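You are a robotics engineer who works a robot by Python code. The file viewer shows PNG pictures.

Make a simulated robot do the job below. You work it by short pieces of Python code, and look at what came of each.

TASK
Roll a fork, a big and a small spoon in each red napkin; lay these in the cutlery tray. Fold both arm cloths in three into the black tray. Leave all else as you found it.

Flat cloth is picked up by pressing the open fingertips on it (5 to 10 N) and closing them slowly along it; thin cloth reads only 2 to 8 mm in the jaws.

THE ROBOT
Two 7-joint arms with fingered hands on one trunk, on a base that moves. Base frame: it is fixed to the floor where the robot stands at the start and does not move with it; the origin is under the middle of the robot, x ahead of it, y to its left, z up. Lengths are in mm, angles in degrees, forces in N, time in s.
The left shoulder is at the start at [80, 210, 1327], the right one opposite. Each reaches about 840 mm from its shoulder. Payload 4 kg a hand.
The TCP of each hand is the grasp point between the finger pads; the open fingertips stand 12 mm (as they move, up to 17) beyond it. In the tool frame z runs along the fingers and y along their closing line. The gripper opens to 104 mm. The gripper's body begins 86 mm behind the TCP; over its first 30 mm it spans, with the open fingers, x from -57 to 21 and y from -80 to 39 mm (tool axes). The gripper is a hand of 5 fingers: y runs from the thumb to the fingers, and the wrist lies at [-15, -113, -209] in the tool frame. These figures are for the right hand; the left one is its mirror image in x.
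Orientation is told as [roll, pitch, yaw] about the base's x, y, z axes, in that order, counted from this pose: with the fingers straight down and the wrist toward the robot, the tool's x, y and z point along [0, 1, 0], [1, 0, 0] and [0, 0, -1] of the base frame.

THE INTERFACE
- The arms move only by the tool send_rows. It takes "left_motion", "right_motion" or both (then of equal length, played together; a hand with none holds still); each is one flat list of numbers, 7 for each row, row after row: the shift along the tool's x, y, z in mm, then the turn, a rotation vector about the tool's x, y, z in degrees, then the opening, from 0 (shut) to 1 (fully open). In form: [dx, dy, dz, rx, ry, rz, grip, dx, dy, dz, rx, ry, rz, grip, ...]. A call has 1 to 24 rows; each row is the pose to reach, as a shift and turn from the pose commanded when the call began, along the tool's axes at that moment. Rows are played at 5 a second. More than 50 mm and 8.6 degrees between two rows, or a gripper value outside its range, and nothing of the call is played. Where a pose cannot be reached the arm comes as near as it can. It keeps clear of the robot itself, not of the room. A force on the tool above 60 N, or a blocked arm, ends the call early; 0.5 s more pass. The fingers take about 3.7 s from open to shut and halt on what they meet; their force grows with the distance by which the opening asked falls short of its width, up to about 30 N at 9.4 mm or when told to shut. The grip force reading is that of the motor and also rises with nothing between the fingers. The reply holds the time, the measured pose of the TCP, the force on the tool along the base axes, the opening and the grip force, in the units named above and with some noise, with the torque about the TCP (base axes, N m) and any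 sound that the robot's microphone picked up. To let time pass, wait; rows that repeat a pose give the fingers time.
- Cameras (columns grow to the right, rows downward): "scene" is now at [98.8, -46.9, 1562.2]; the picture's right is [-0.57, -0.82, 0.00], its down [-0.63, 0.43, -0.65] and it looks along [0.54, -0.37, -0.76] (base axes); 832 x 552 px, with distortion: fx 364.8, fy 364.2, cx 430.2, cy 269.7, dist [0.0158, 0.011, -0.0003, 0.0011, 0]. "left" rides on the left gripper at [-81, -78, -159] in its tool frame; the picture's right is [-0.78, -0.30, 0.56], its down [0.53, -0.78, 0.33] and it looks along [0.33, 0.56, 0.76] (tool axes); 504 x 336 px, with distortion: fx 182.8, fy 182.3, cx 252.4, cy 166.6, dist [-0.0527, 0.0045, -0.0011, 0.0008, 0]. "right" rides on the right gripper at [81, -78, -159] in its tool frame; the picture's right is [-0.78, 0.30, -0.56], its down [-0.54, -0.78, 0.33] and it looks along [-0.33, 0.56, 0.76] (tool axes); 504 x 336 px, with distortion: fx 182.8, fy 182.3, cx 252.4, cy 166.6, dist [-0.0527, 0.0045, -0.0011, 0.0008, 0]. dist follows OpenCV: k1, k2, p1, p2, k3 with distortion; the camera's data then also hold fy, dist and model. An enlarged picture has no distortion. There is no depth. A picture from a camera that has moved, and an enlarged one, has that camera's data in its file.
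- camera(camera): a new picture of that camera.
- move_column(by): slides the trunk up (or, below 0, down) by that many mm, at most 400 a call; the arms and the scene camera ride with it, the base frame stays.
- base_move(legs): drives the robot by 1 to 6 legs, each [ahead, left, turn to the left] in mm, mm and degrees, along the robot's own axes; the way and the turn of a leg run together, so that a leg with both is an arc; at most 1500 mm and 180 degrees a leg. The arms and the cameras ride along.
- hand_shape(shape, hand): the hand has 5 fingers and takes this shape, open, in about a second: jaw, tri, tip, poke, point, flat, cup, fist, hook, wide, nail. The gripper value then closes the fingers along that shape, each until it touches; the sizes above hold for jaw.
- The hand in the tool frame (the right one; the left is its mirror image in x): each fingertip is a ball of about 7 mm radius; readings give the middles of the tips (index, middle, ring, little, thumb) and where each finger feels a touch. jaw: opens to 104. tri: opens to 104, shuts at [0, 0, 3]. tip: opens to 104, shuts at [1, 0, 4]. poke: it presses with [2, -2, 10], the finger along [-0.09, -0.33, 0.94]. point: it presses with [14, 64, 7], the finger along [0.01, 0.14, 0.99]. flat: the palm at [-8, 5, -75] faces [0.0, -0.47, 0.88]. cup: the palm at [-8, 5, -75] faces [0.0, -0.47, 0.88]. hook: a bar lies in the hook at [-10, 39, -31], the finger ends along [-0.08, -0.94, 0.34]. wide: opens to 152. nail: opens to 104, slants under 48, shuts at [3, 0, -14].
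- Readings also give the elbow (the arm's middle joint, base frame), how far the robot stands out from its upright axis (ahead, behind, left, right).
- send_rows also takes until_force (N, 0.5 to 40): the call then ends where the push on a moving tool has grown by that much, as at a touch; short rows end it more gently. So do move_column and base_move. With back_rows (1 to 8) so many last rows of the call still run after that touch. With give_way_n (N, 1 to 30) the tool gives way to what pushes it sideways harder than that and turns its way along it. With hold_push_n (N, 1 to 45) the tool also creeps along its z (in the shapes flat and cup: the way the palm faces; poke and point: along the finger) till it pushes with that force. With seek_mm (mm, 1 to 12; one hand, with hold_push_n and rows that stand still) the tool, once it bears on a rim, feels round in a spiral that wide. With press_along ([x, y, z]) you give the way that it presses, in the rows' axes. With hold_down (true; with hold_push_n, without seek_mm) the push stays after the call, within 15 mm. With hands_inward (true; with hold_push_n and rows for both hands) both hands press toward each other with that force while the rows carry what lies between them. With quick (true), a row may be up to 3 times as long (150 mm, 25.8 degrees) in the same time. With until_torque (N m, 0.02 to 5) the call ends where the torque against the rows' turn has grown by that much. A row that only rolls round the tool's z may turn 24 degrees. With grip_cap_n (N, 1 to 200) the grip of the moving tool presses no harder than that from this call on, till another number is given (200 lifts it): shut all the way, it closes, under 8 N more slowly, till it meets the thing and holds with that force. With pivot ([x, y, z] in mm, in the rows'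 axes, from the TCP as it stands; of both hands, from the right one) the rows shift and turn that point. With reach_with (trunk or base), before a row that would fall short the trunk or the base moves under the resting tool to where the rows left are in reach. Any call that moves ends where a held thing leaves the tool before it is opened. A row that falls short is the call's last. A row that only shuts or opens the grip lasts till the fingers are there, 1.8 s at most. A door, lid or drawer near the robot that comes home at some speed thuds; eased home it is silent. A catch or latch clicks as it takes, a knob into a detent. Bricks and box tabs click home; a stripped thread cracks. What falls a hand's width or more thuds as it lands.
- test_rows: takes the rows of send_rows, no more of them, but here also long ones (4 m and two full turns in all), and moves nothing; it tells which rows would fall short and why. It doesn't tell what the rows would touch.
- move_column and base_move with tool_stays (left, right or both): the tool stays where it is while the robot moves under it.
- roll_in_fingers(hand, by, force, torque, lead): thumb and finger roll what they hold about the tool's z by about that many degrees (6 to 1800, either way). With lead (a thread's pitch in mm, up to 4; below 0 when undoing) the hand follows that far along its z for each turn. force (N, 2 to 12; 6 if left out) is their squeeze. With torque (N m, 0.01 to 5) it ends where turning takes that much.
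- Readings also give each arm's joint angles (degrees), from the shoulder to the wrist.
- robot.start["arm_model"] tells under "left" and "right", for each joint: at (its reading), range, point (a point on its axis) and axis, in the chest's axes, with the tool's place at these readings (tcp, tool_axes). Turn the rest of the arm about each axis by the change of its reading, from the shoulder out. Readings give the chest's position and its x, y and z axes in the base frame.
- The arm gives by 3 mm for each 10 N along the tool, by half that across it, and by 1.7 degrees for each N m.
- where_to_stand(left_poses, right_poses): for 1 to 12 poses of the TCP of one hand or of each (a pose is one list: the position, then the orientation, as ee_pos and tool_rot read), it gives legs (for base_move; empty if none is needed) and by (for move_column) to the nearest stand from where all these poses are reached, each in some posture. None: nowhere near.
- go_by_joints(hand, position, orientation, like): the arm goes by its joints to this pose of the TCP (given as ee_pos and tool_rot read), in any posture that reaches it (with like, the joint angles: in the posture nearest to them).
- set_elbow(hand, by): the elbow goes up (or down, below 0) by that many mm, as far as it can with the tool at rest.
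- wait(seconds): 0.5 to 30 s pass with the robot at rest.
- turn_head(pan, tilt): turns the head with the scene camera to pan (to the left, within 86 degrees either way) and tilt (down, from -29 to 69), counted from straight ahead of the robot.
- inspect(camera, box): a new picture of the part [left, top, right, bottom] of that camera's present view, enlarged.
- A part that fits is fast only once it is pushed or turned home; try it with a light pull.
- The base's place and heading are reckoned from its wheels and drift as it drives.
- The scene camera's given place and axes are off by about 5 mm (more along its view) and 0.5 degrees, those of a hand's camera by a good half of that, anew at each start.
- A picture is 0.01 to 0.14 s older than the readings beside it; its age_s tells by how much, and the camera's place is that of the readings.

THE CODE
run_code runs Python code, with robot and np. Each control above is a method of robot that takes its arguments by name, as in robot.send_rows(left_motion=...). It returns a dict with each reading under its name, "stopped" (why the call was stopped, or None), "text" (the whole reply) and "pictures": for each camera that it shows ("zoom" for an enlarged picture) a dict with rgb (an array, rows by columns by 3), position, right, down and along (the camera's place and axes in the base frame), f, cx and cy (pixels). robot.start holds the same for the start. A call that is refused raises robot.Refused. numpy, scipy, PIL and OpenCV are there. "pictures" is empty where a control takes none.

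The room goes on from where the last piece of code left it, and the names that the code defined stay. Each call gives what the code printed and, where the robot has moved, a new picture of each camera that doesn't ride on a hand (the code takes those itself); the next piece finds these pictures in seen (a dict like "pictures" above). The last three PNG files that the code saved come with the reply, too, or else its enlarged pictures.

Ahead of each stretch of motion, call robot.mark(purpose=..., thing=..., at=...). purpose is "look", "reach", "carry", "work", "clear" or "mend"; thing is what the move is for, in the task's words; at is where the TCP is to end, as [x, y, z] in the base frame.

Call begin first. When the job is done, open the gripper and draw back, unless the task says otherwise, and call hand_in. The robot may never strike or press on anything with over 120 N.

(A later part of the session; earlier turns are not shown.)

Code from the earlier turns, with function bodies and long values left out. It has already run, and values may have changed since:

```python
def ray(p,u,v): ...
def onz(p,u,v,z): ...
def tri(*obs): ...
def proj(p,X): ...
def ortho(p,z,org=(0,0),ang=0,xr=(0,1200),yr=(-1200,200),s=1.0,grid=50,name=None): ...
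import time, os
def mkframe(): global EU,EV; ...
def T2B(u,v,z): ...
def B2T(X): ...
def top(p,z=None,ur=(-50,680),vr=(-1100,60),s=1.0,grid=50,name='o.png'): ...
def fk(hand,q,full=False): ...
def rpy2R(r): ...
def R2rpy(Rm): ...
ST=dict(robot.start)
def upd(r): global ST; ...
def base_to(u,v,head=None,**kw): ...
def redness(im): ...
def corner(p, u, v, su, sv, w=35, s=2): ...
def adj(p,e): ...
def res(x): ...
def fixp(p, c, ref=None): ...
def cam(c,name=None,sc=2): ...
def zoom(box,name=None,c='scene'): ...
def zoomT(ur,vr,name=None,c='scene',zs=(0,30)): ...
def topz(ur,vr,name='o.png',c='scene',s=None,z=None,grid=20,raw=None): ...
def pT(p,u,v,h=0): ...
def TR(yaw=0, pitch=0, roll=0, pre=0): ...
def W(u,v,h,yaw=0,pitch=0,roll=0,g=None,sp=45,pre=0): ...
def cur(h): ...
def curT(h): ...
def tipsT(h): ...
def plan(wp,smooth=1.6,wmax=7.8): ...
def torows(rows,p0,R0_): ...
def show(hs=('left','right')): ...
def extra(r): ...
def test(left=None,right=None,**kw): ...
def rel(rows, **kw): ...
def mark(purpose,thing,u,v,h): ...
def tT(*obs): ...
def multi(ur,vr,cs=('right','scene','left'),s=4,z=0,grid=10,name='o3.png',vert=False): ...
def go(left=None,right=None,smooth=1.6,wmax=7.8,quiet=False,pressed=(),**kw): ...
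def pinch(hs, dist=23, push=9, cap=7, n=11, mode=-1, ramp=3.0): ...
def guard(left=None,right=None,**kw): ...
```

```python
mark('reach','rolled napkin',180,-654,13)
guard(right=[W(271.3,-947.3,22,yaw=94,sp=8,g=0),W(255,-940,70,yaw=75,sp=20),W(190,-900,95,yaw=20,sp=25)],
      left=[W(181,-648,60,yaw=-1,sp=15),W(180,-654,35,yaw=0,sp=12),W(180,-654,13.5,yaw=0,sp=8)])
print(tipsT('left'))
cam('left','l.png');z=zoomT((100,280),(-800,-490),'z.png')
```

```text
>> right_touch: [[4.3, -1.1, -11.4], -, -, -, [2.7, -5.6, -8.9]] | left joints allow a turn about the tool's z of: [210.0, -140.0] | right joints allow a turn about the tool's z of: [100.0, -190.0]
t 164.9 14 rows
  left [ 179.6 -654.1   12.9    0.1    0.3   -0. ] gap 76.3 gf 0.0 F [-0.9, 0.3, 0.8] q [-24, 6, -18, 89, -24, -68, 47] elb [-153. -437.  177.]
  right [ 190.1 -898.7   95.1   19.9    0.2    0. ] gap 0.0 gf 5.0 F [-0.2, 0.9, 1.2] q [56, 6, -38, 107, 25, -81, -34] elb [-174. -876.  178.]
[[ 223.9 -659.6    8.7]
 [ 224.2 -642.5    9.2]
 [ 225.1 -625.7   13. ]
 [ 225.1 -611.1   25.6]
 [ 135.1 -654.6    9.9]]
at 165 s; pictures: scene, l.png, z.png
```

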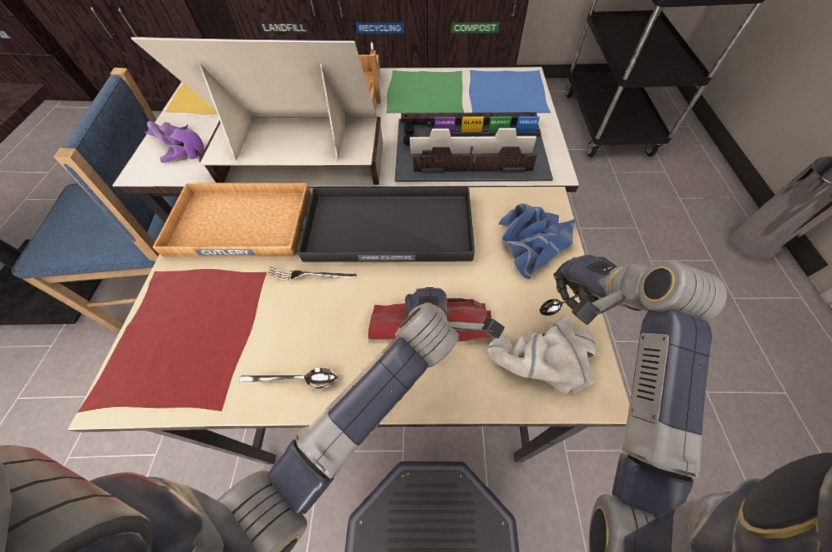

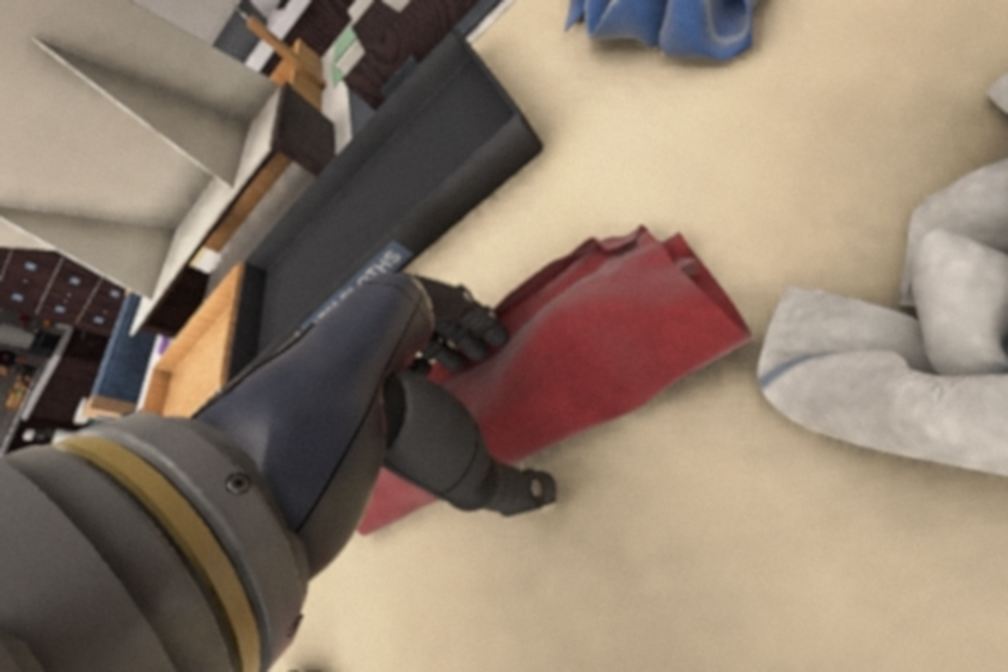

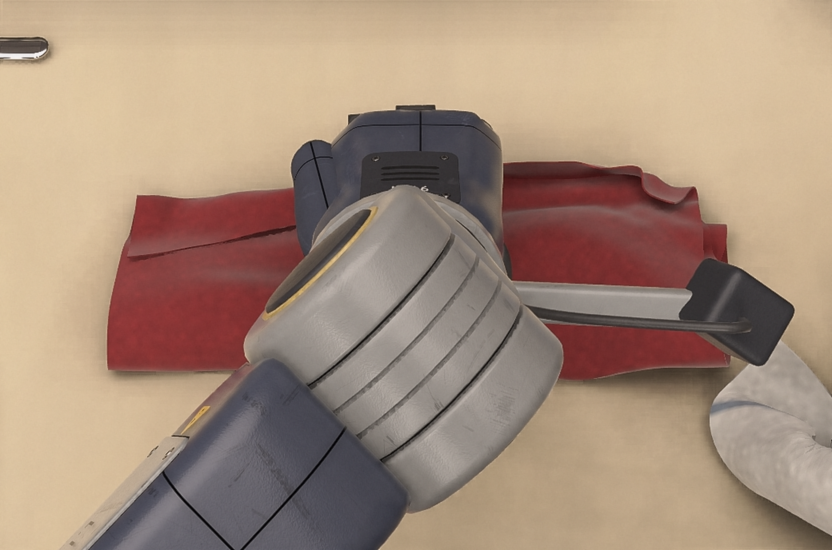

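```python
r=rel({'left':[(0,0,0,g) for g in (.6,.5,.4,.3,0)]},grip_cap_n=12)
print(ST['left_fingertips'])
cam('left','l.png');z=zoomT((100,280),(-800,-490),'z.png');z=zoomT((100,280),(-800,-490),'r.png',c='right')
```

```text
>> left_mean force: [-0.86, 0.15, 0.83] | right_mean force: [-0.21, 0.9, 1.23] | right_touch: [[3.7, -0.9, -9.8], -, -, -, [3.3, -3.9, -8.1]] | left joints allow a turn about the tool's z of: [210.0, -140.0]
t 167.4
  left [ 179.6 -654.2   13.4    0.1    0.3   -0. ] gap 22.9 gf 11.9 F [-0.9, 0.0, 2.0] q [-24, 6, -18, 89, -24, -68, 47] elb [-153. -437.  177.]
[[-5.3, 14.1, 2.3], [11.4, 16.7, 2.8], [28.7, 14.9, 0.0], [42.9, 17.0, -11.6], [-1.4, -8.7, -0.1]]
at 168 s; pictures: scene, l.png, z.png, r.png
```

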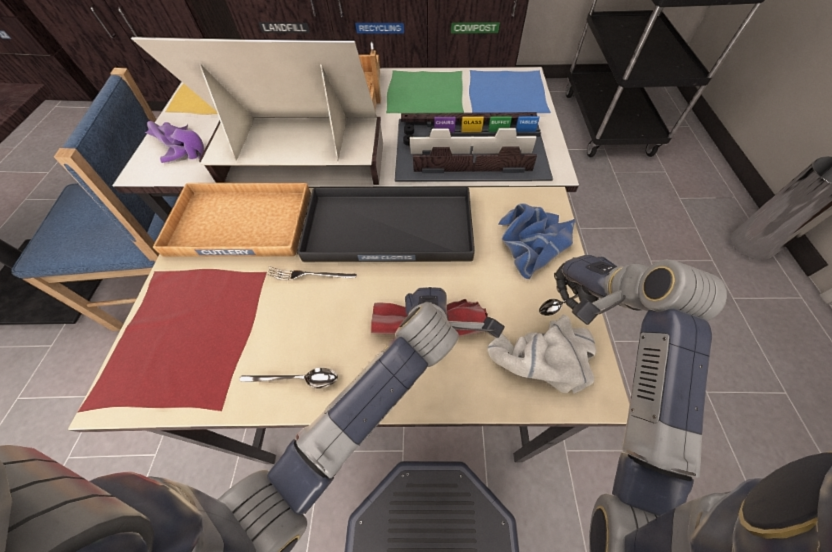

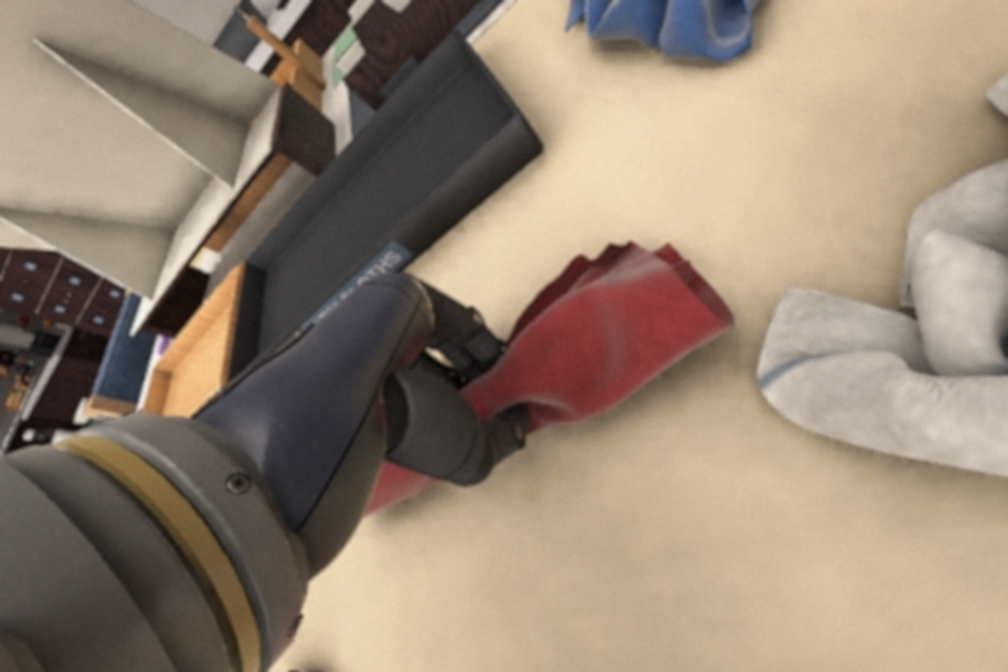

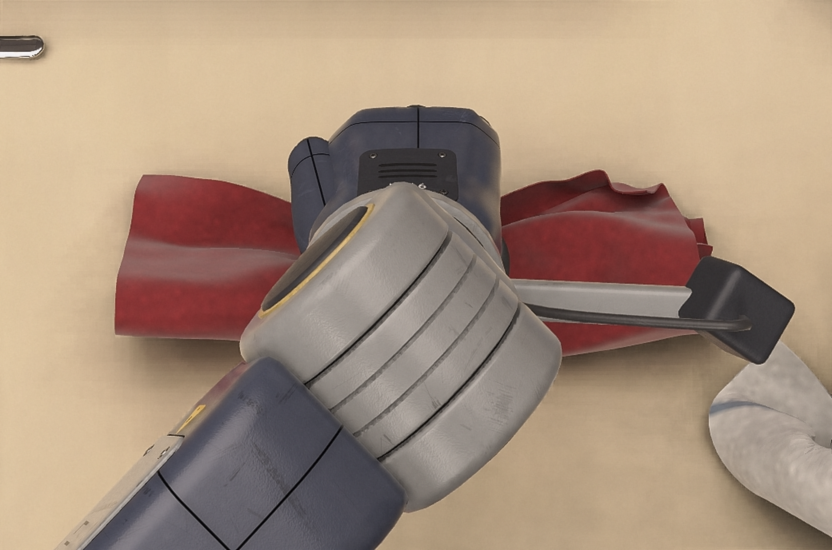

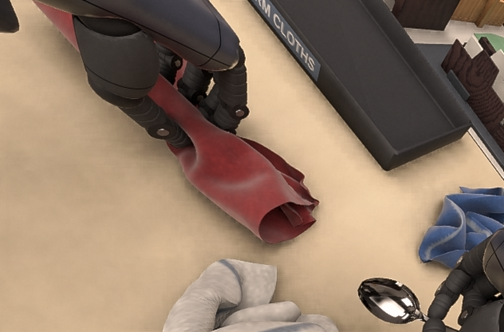

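```python
mark('carry','rolled napkin to the cutlery tray',500,-185,25)
go(left=[W(180,-654,30,sp=7,g=0),W(195,-648,62,sp=12,pitch=3)])
print(ST['left_fingertips'])
cam('left','l.png');z=zoomT((100,280),(-800,-490),'z.png',zs=(0,90));z=zoomT((100,280),(-800,-490),'r.png',c='right',zs=(0,90))
```

```text
>> right_touch: [[2.8, -0.7, -9.2], -, -, -, [3.6, -3.1, -7.3]] | left joints allow a turn about the tool's z of: [210.0, -150.0]
t 170.4 7 rows
  left [ 195.7 -647.8   61.8    0.     2.7   -0.1] gap 8.4 gf 12.0 F [-1.3, 0.7, -3.4] q [-22, 12, -16, 94, -18, -78, 39] elb [-128. -448.  180.]
[[-5.9, 10.6, 3.3], [11.2, 8.1, 2.1], [27.3, 5.8, 1.0], [43.0, 7.4, -12.2], [-1.0, -8.6, 1.4]]
at 171 s; pictures: scene, l.png, z.png, r.png
```

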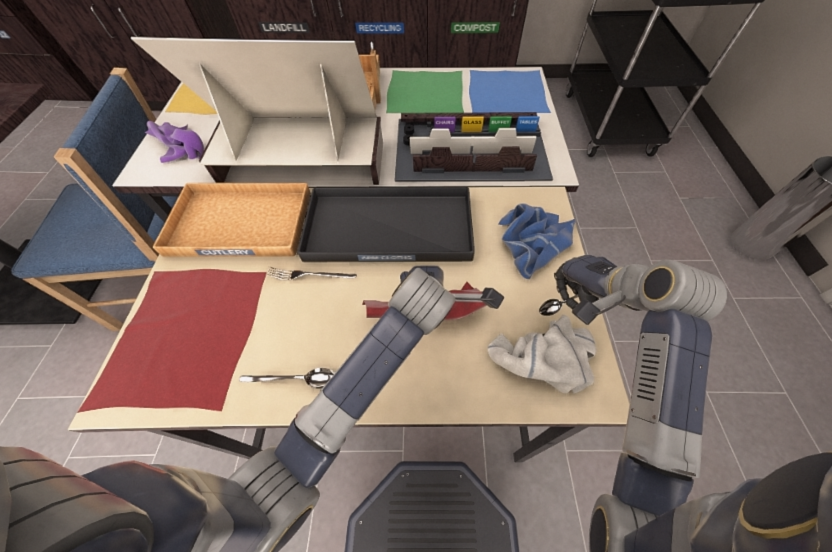

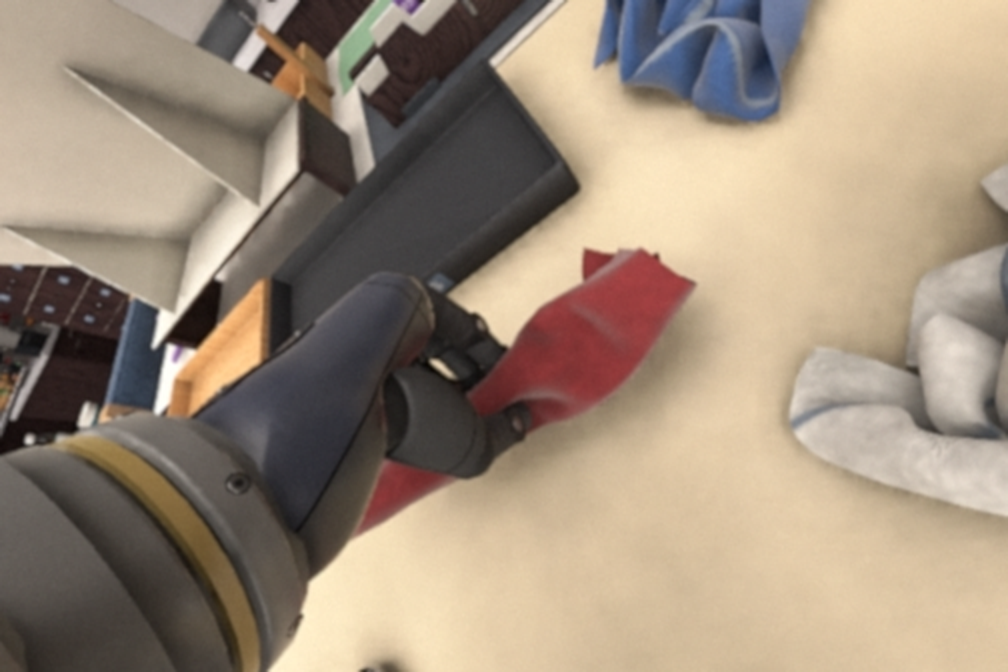

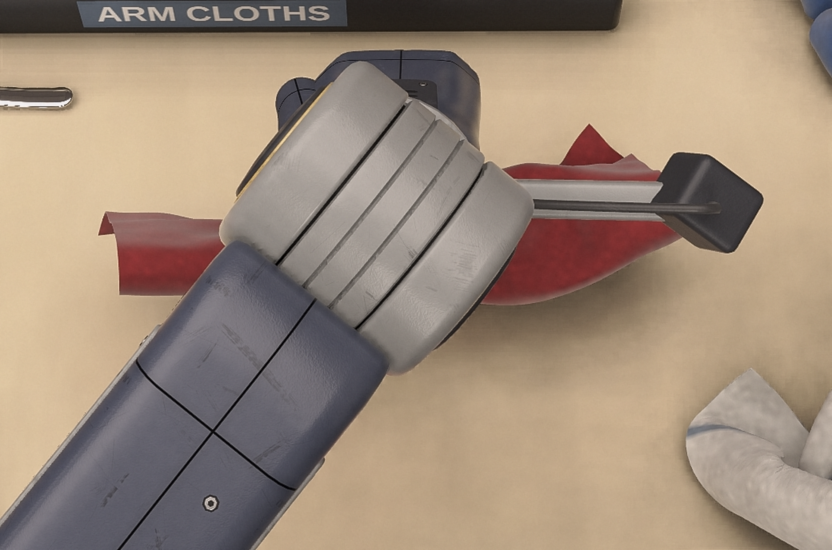

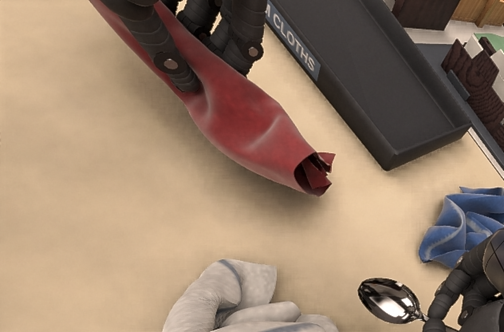

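```python
guard(left=[W(225,-610,92,pitch=3,sp=22),W(285,-533,100,pitch=3,sp=26)],right=[W(235,-885,80,yaw=12,sp=20),W(200,-740,60,yaw=8,sp=30)][:1]+[W(215,-800,62,yaw=10,sp=25)])
r=base_to(-185,-295,head=ST['robot x, y, heading'][2]);extra(r)
show()
pt=topz((-20,640),(-520,30),'o1.png')
z=zoomT((250,450),(-350,0),'z.png',zs=(30,130))
```

```text
>> left_touch: [-, -, -, -, [-0.4, -1.5, 4.8]] | right_touch: [[3.2, -0.5, -10.5], -, -, -, [2.9, -3.4, -7.7]] | left joints allow a turn about the tool's z of: [150.0, -140.0] | right joints allow a turn about the tool's z of: [90.0, -200.0]
t 173.7 8 rows
  left [ 284.7 -532.4   99.7   -0.     3.    -0.1] gap 8.1 gf 11.7 F [-2.9, -0.2, -1.1] q [-7, 20, -7, 91, -6, -78, 14] elb [ -84. -445.  189.]
  right [ 215.1 -800.8   60.9   10.2   -0.1   -0.3] gap 0.0 gf 5.1 F [-1.0, 0.4, 0.7] q [40, 3, -46, 102, 4, -67, -4] elb [-181. -868.  177.]
base [-182.  -288.8    0. ] -25.5 None
  >> left_touch: [-, -, -, -, [-0.6, -2.2, 4.3]] | right_touch: [[2.8, -1.2, -10.7], -, -, -, [2.2, -3.7, -8.0]]
  left [ 352.2 -168.6   99.    -0.     3.1   -0.3] gap 8.1 gf 11.6 F [-1.3, -0.6, -1.0] q [-7, 20, -7, 91, -6, -78, 14] elb [-17. -84. 189.]
  right [ 282.5 -437.    61.2   10.    -0.1   -0.4] gap 0.0 gf 4.9 F [-1.0, -0.2, 0.4] q [40, 3, -46, 102, 4, -67, -4] elb [-114. -507.  177.]
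at 188 s; pictures: scene, o1.png, z.png
```

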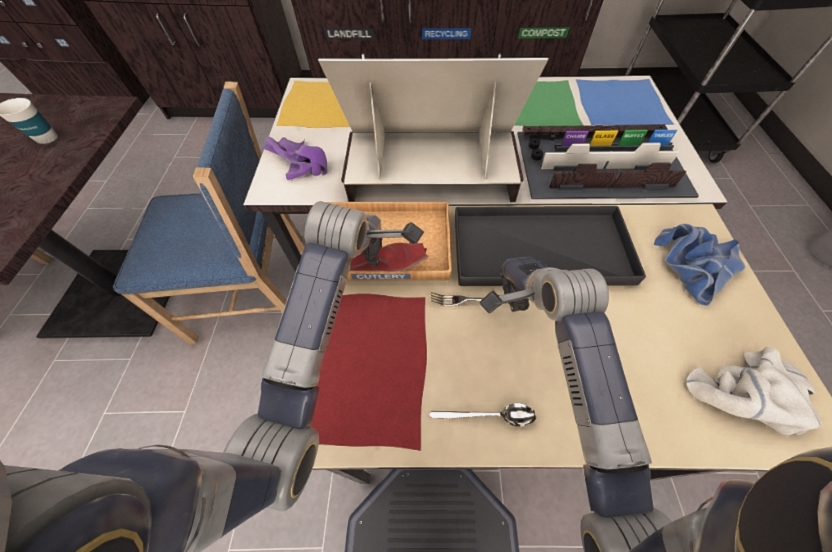

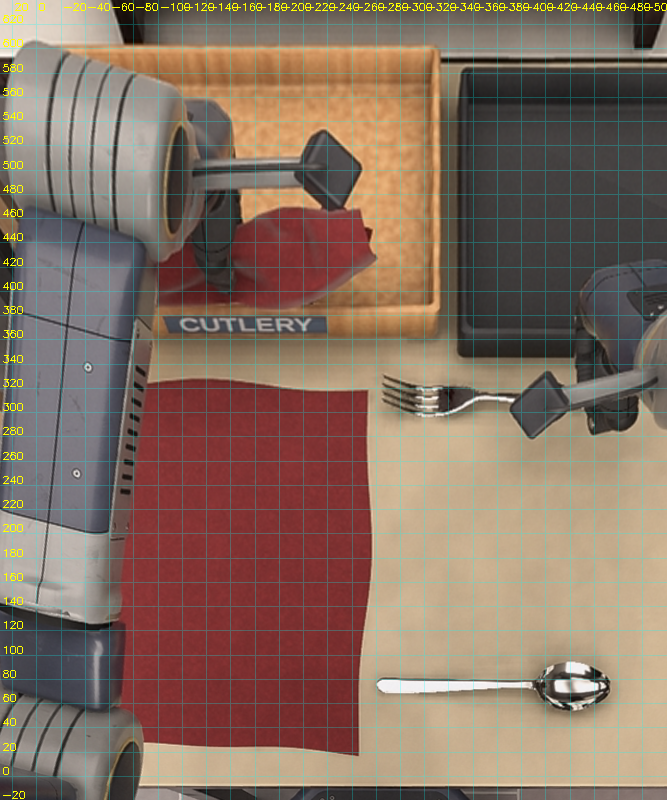

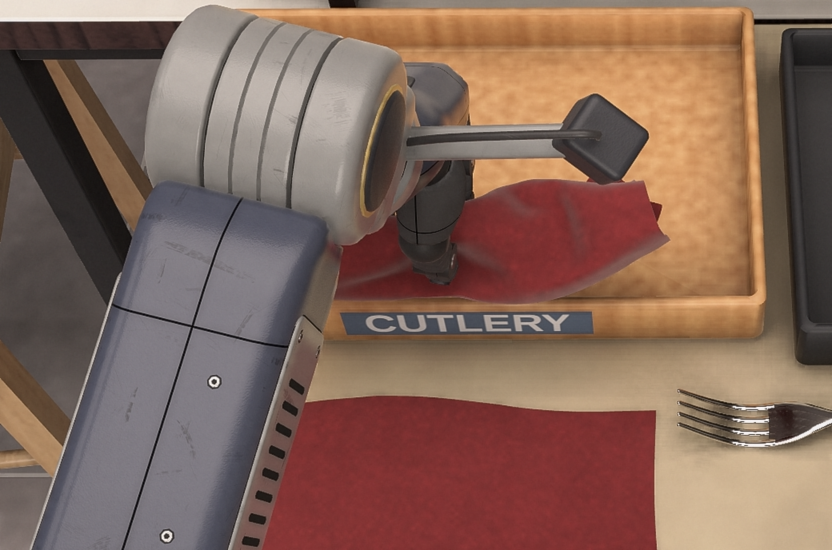

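```python
p=cam('left','l.png');pr=cam('right','r.png')
ps=multi((300,430),(-330,-10),cs=('left','scene'),s=2.4,z=95,vert=True,grid=20)
```

```text
cams [array([ 279.2, -253.8,  266.7]), array([ -71.1, -280. ,  696.3])]
at 188 s; pictures: l.png, r.png, o3.png
```

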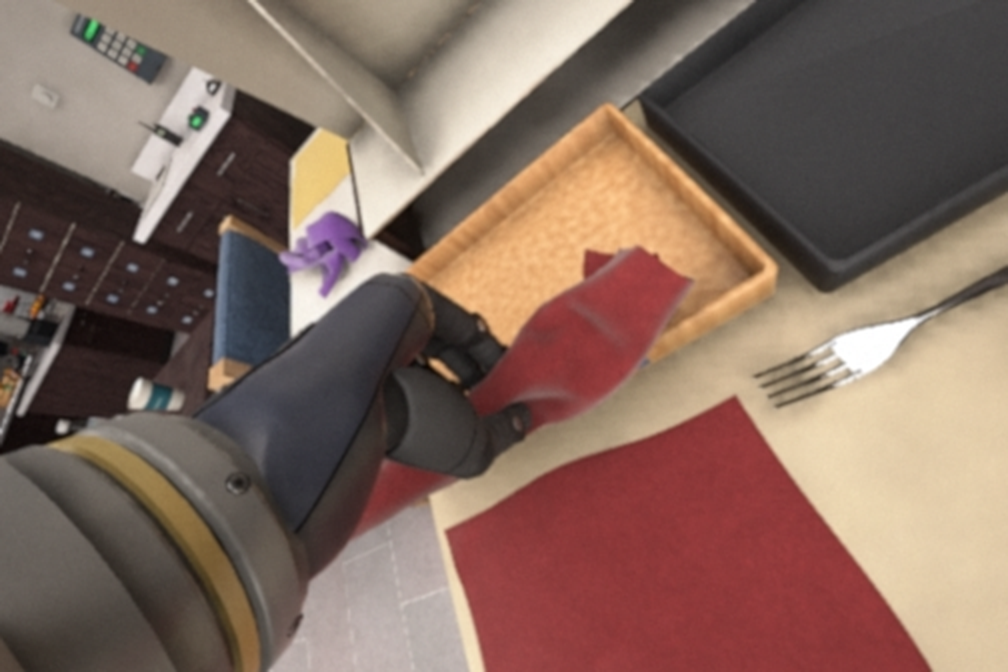

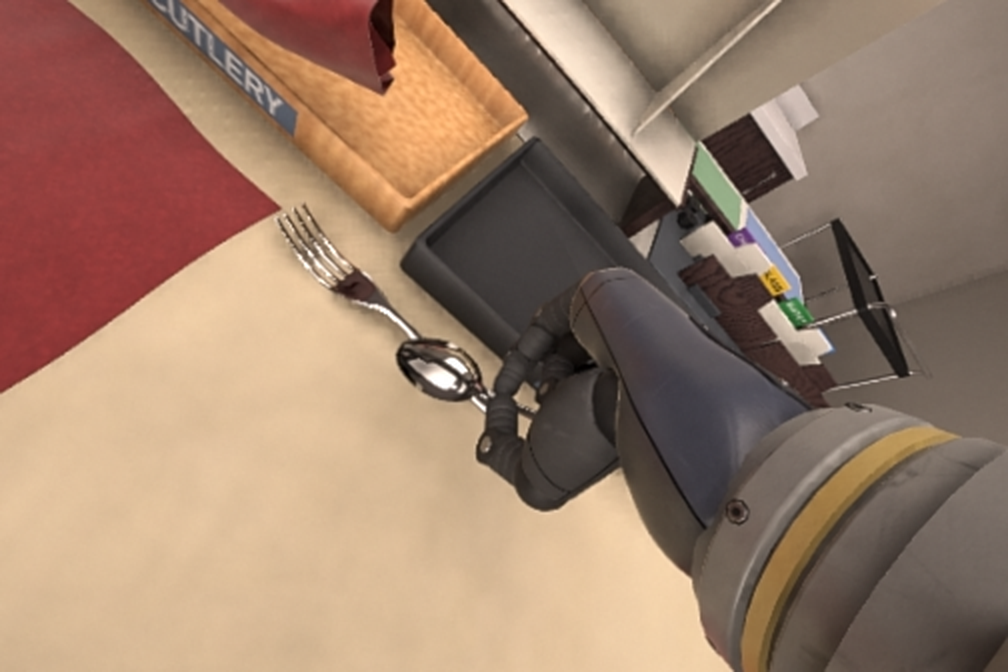

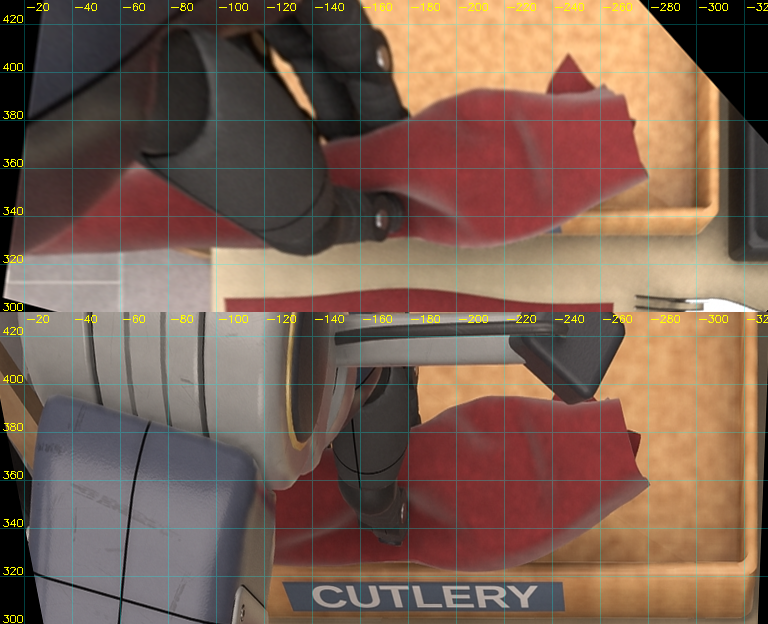

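```python
mark('carry','rolled napkin into the cutlery tray',503,-181,22)
guard(left=[W(412,-180,92,pitch=12,sp=20,g=0),W(440,-181,45,pitch=12,sp=12),W(480,-181,28,pitch=5,sp=10),W(502,-181,23,pitch=0,sp=8)])
print(ST['left_fingertips'])
p=cam('left','l.png')
z=zoomT((360,580),(-340,-10),'z.png',zs=(0,60))
```

```text
>> right_touch: [[2.7, -2.0, -10.6], -, -, -, [2.6, -3.6, -7.5]] | left joints allow a turn about the tool's z of: [50.0, -40.0]
t 191.4 17 rows
  left [ 501.7 -183.4   24.6    0.    -0.2    0.2] gap 8.4 gf 5.6 F [-2.8, 0.3, 0.3] q [-8, 44, -6, 39, -6, -47, 17] elb [  92. -102.  250.]
[[-6.0, 9.6, 3.5], [11.2, 8.1, 2.1], [28.7, 4.8, 0.6], [41.8, 8.2, -12.3], [-0.7, -8.6, 2.0]]
at 192 s; pictures: scene, l.png, z.png
```

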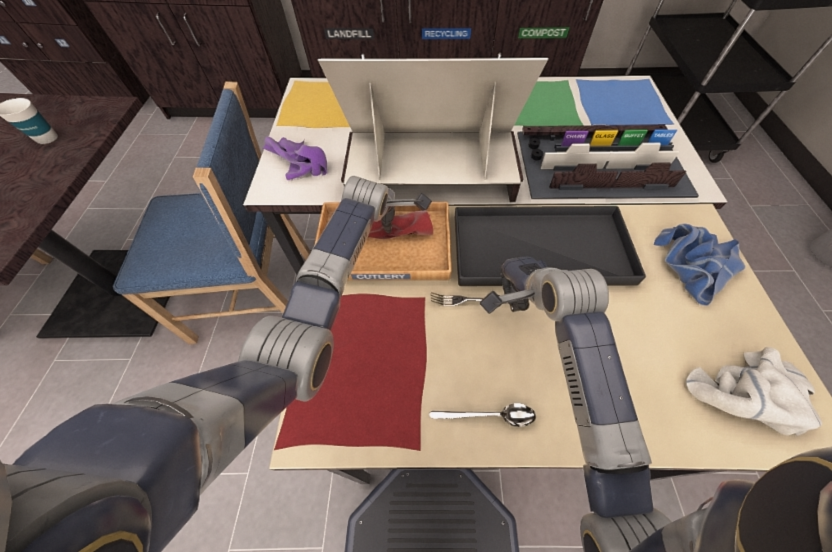

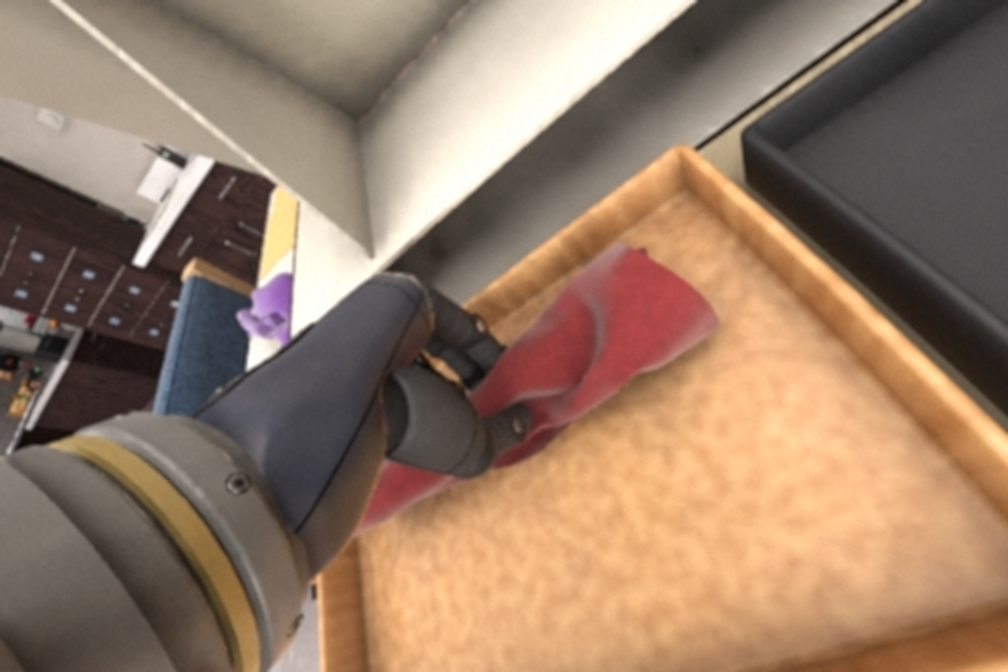

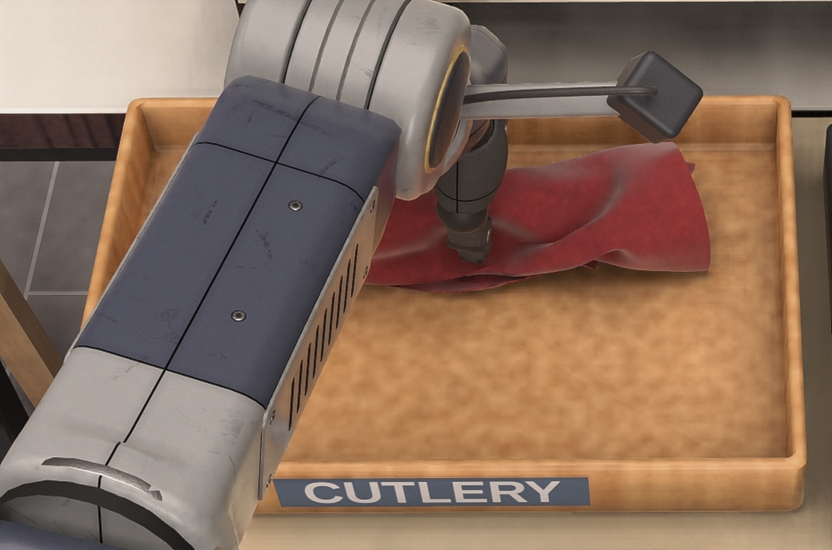

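```python
mark('clear','rolled napkin',400,-120,130)
r=rel({'left':[(0,0,-3,0),(-1,0,-3,.2),(-3,0,-2,.42)]})
guard(left=[W(498,-183,70,sp=14,g=.45),W(440,-150,115,yaw=-6,sp=30),W(370,-90,125,yaw=-12,g=.36,sp=35)])
z=zoomT((360,580),(-340,-10),'z.png',zs=(0,60))
p=cam('left','l.png')
```

```text
>> right_touch: [[3.4, -0.5, -9.9], -, -, -, [3.5, -4.3, -8.2]] | left joints allow a turn about the tool's z of: [50.0, -50.0]
t 193.6
  left [ 498.5 -183.    21.8    0.1   -0.3    0.2] gap 40.9 gf 0.2 F [-1.3, -0.7, -0.7] q [-8, 44, -7, 40, -6, -47, 17] elb [  89. -101.  247.]
  >> right_touch: [[3.3, -1.4, -10.7], -, -, -, [2.6, -3.2, -7.9]] | left joints allow a turn about the tool's z of: [140.0, -180.0]
t 196.3 11 rows
  left [370.4 -90.3 125.4 -12.    0.   -0.3] gap 36.0 gf 0.1 F [-1.2, -1.9, 0.0] q [6, 23, -3, 92, 10, -78, -14] elb [ -5. -64. 193.]
at 196 s; pictures: scene, z.png, l.png
```

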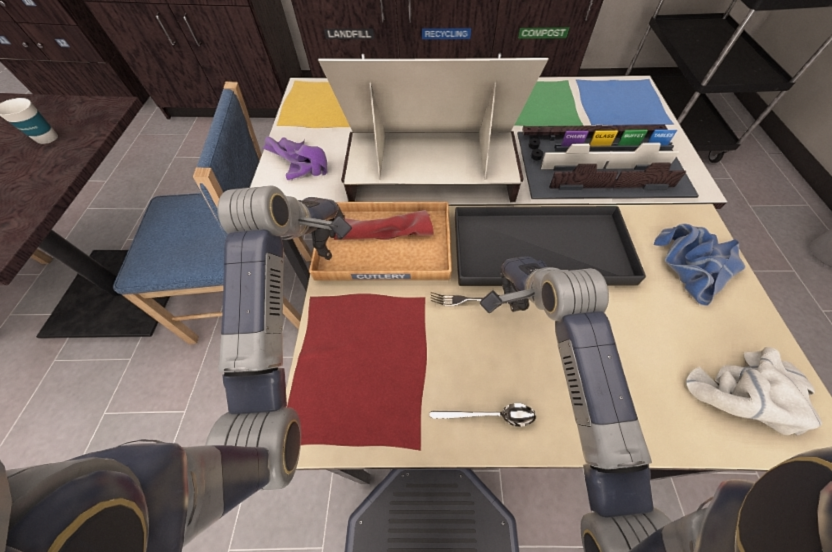

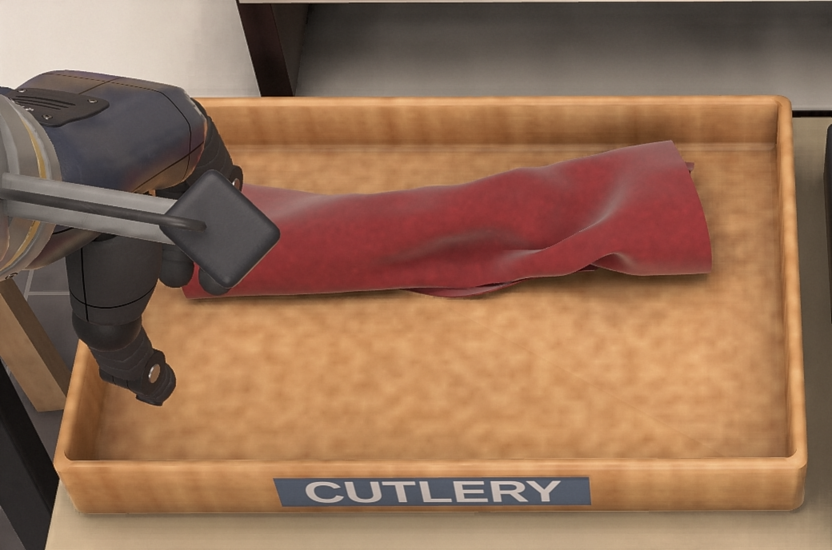

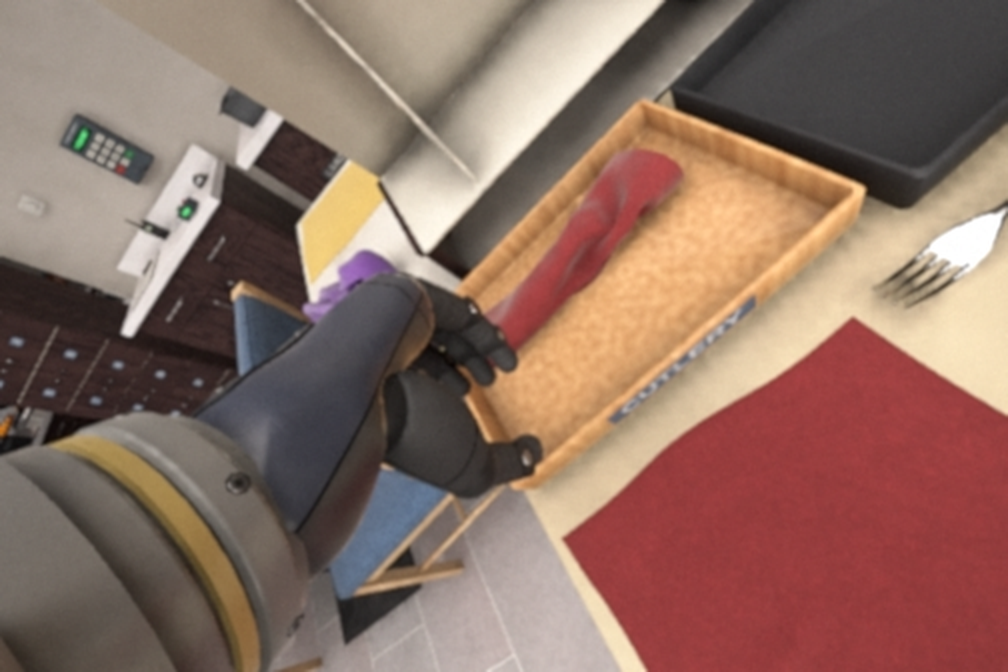

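```python
mark('carry','small spoon onto the red napkin',185,-150,0)
r=base_to(-340,-185,head=ST['robot x, y, heading'][2]);extra(r)
show()
pt=topz((-20,380),(-500,20),'o1.png')
pr=zoom([130,90,380,260],'r.png',c='right')
```

```text
base [-339.2 -179.     0. ] -25.9 None
  >> right_touch: [[2.6, -0.4, -10.1], -, -, -, [3.9, -4.0, -8.1]]
  left [215.   12.3 125.5 -12.3   0.   -0.3] gap 36.6 gf 0.0 F [-1.2, -0.9, -0.6] q [6, 23, -3, 91, 10, -78, -14] elb [-159.   41.  194.]
  right [ 124.3 -336.4   61.6    9.8   -0.2   -0.4] gap 0.0 gf 4.4 F [1.0, 0.0, 0.7] q [40, 3, -46, 102, 4, -67, -4] elb [-272. -403.  177.]
at 198 s; pictures: scene, o1.png, r.png
```

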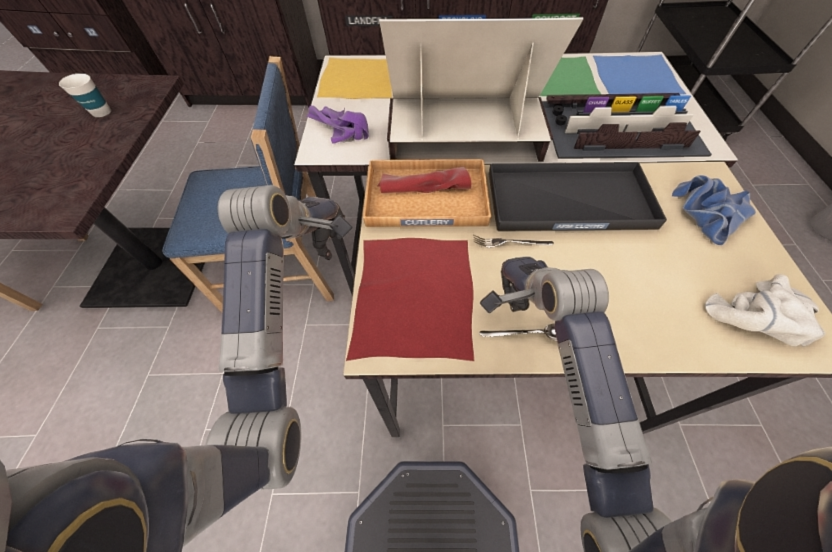

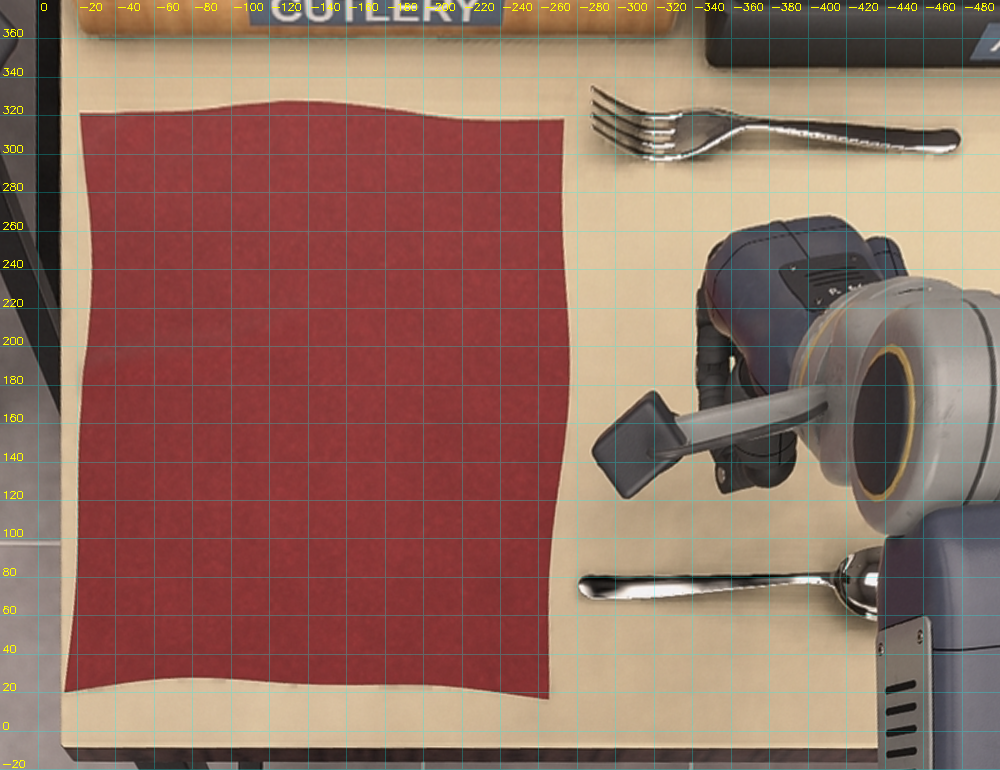

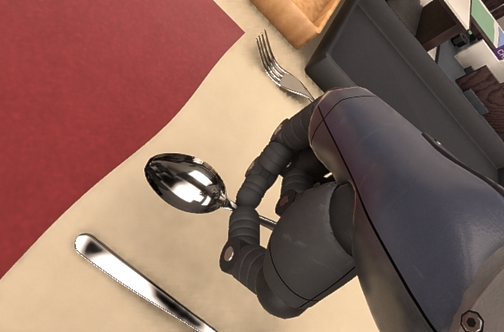

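```python
guard(right=[W(165,-175,45,yaw=-1,sp=32,g=0),W(173,-156,16,yaw=-3,sp=14),W(173,-156,3.5,yaw=-3,sp=5)])
mark('clear','small spoon',173,-156,40)
rel({'right':[(0,0,0,.22)]})
mark('reach','big spoon',74,-396,30)
guard(right=[W(173,-156,35,yaw=-3,sp=12),W(130,-270,60,yaw=-1,sp=35),W(75,-392,48,yaw=0,sp=30,g=.19),W(75,-396,32,yaw=0,sp=10)])
ps=multi((30,120),(-490,-260),cs=('right','scene'),s=4,z=0,vert=True)
pt=topz((100,260),(-290,0),'o1.png')
```

```text
>> right_touch: [[2.6, -1.1, -9.9], -, -, -, [1.3, -4.0, -7.7]] | right joints allow a turn about the tool's z of: [80.0, -130.0]
t 201.1 12 rows
  right [ 173.9 -156.3    4.7   -2.8   -0.2    0.1] gap 0.0 gf 5.2 F [0.4, -0.2, 1.9] q [-2, 29, -54, 69, -9, -66, 61] elb [-129. -404.  209.]
  >> left_mean force: [-1.13, -0.61, -0.81] | right_mean force: [0.34, -0.08, 0.74] | right joints allow a turn about the tool's z of: [80.0, -130.0]
t 202.6
  right [ 173.7 -156.     3.5   -2.8   -0.2   -0. ] gap 22.6 gf 0.1 F [0.2, -0.1, 0.3] q [-2, 29, -54, 69, -9, -66, 61] elb [-128. -403.  209.]
  >> right joints allow a turn about the tool's z of: [90.0, -210.0]
t 205.8 14 rows
  right [  73.7 -396.6   32.3   -0.3    0.1   -0.1] gap 20.5 gf 0.0 F [-0.4, 0.9, 1.7] q [43, -12, -32, 107, 2, -60, -14] elb [-329. -341.  188.]
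cams [array([  -5.8, -314.7,  196. ]), array([-227.8, -175.7,  696.4])]
at 206 s; pictures: scene, o3.png, o1.png
```

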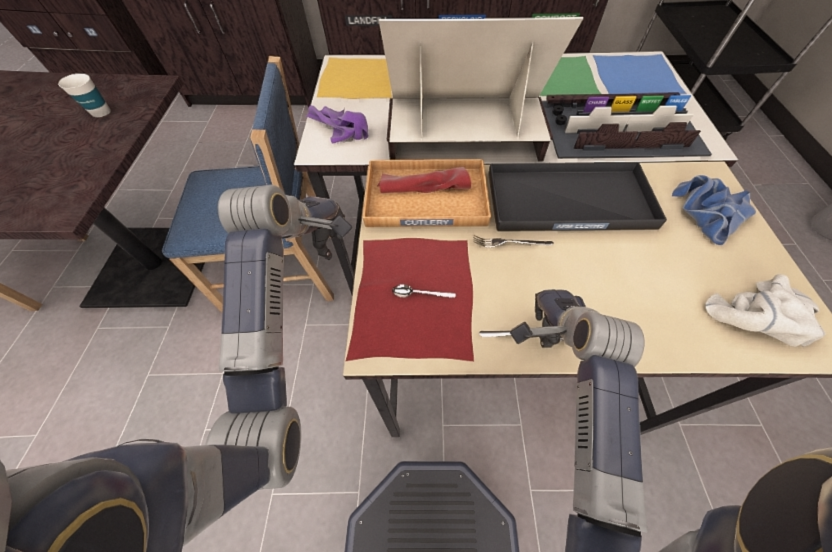

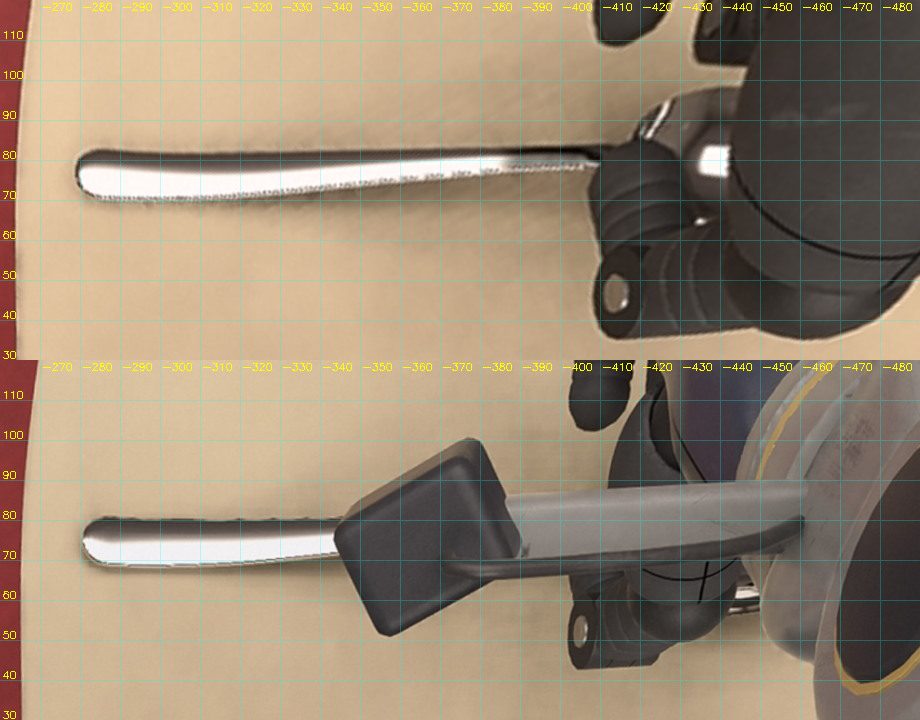

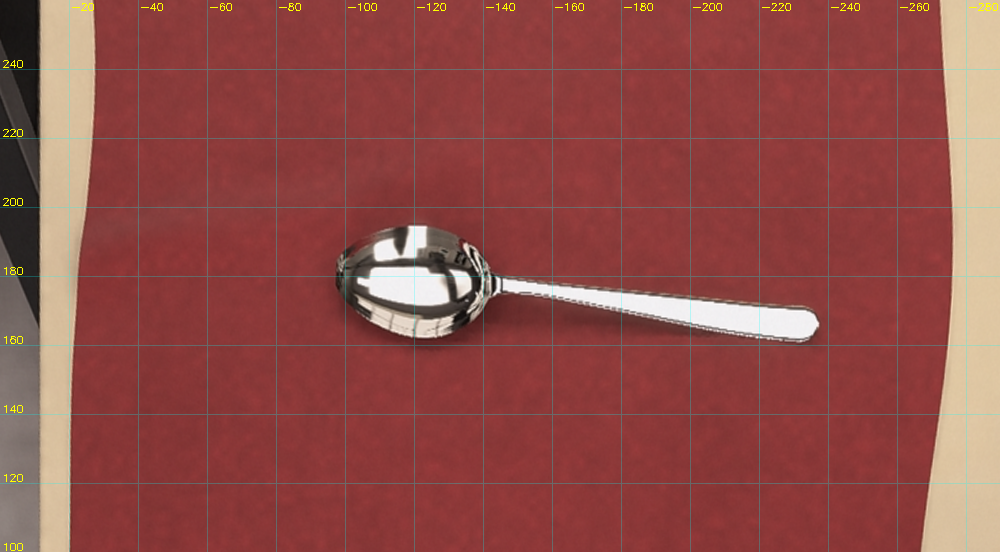

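```python
go(right=[W(76,-396.5,16,yaw=-1,g=.17,sp=10),W(76,-396.5,3.6,yaw=-1,g=.17,sp=6)],smooth=1.2)
r=rel({'right':[(0,0,0,.1),(0,0,0,0)]},grip_cap_n=6)
print(ST['right_fingertips'])
ps=multi((30,120),(-490,-260),cs=('right','scene'),s=4,z=0,vert=True)
```

```text
>> right joints allow a turn about the tool's z of: [100.0, -200.0]
t 207.1 5 rows
  right [  76.6 -395.6    3.4   -0.8    0.2    0.4] gap 17.4 gf 0.1 F [-1.0, 0.7, 1.3] q [43, -13, -31, 102, 3, -55, -15] elb [-330. -341.  189.]
  >> left_mean force: [-1.05, -0.59, -1.05] | right_mean force: [-0.97, 0.67, 1.4] | right_touch: [[3.5, 0.9, -12.0], -, -, -, [3.5, -3.9, -13.4]] | right joints allow a turn about the tool's z of: [100.0, -200.0]
t 209.2
  right [  76.4 -395.6    3.9   -0.8    0.2    0.4] gap 2.5 gf 6.4 F [-1.1, 0.5, 2.1] q [43, -13, -32, 102, 2, -55, -15] elb [-330. -341.  189.]
[[5.1, 6.2, -14.6], [-9.4, -3.9, -52.3], [-25.1, -7.8, -60.4], [-36.6, -7.9, -66.6], [2.9, -9.8, -16.1]]
cams [array([  -2.3, -314.4,  168.3]), array([-228.1, -175.6,  696.4])]
at 209 s; pictures: scene, o3.png
```

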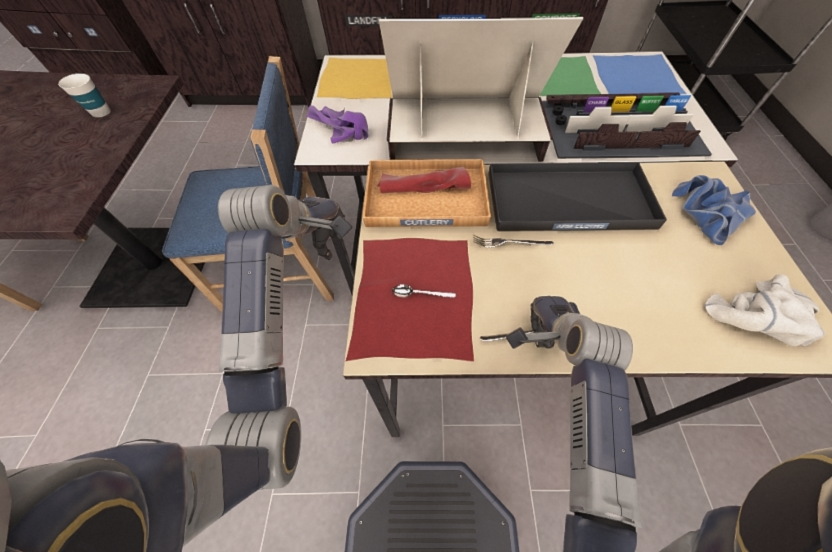

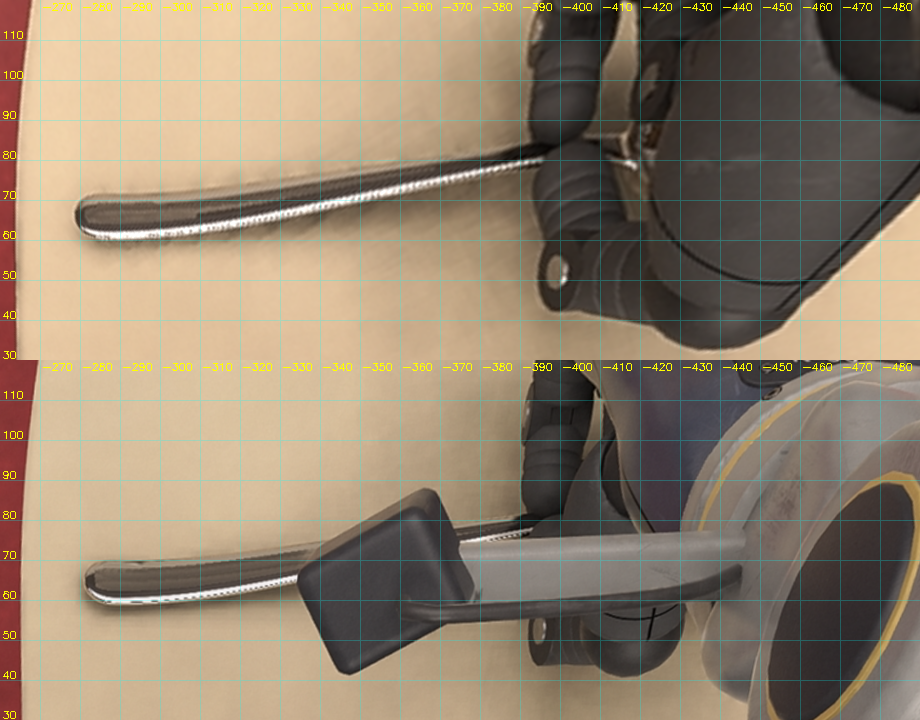

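```python
mark('carry','big spoon onto the red napkin',196,-171,9)
guard(right=[W(76.4,-395.6,22,yaw=-1,sp=7,g=0),W(95,-360,50,yaw=-2,sp=18),W(185,-190,48,yaw=-5,sp=30),W(196,-171,22,yaw=-5,sp=12)])
ps=multi((130,250),(-290,-10),cs=('right','scene'),s=3.2,z=20,vert=True)
```

```text
>> right_touch: [[0.9, 0.4, -10.3], -, -, -, [2.6, -4.5, -10.0]] | right joints allow a turn about the tool's z of: [80.0, -120.0]
t 213.1 17 rows
  right [ 195.7 -171.    20.5   -4.8   -0.1   -0.3] gap 0.3 gf 5.4 F [0.5, -0.1, -0.4] q [-1, 32, -53, 69, -7, -68, 60] elb [-115. -406.  217.]
cams [array([122.3, -82.5, 183.6]), array([-226.8, -175.3,  696.7])]
at 213 s; pictures: scene, o3.png
```

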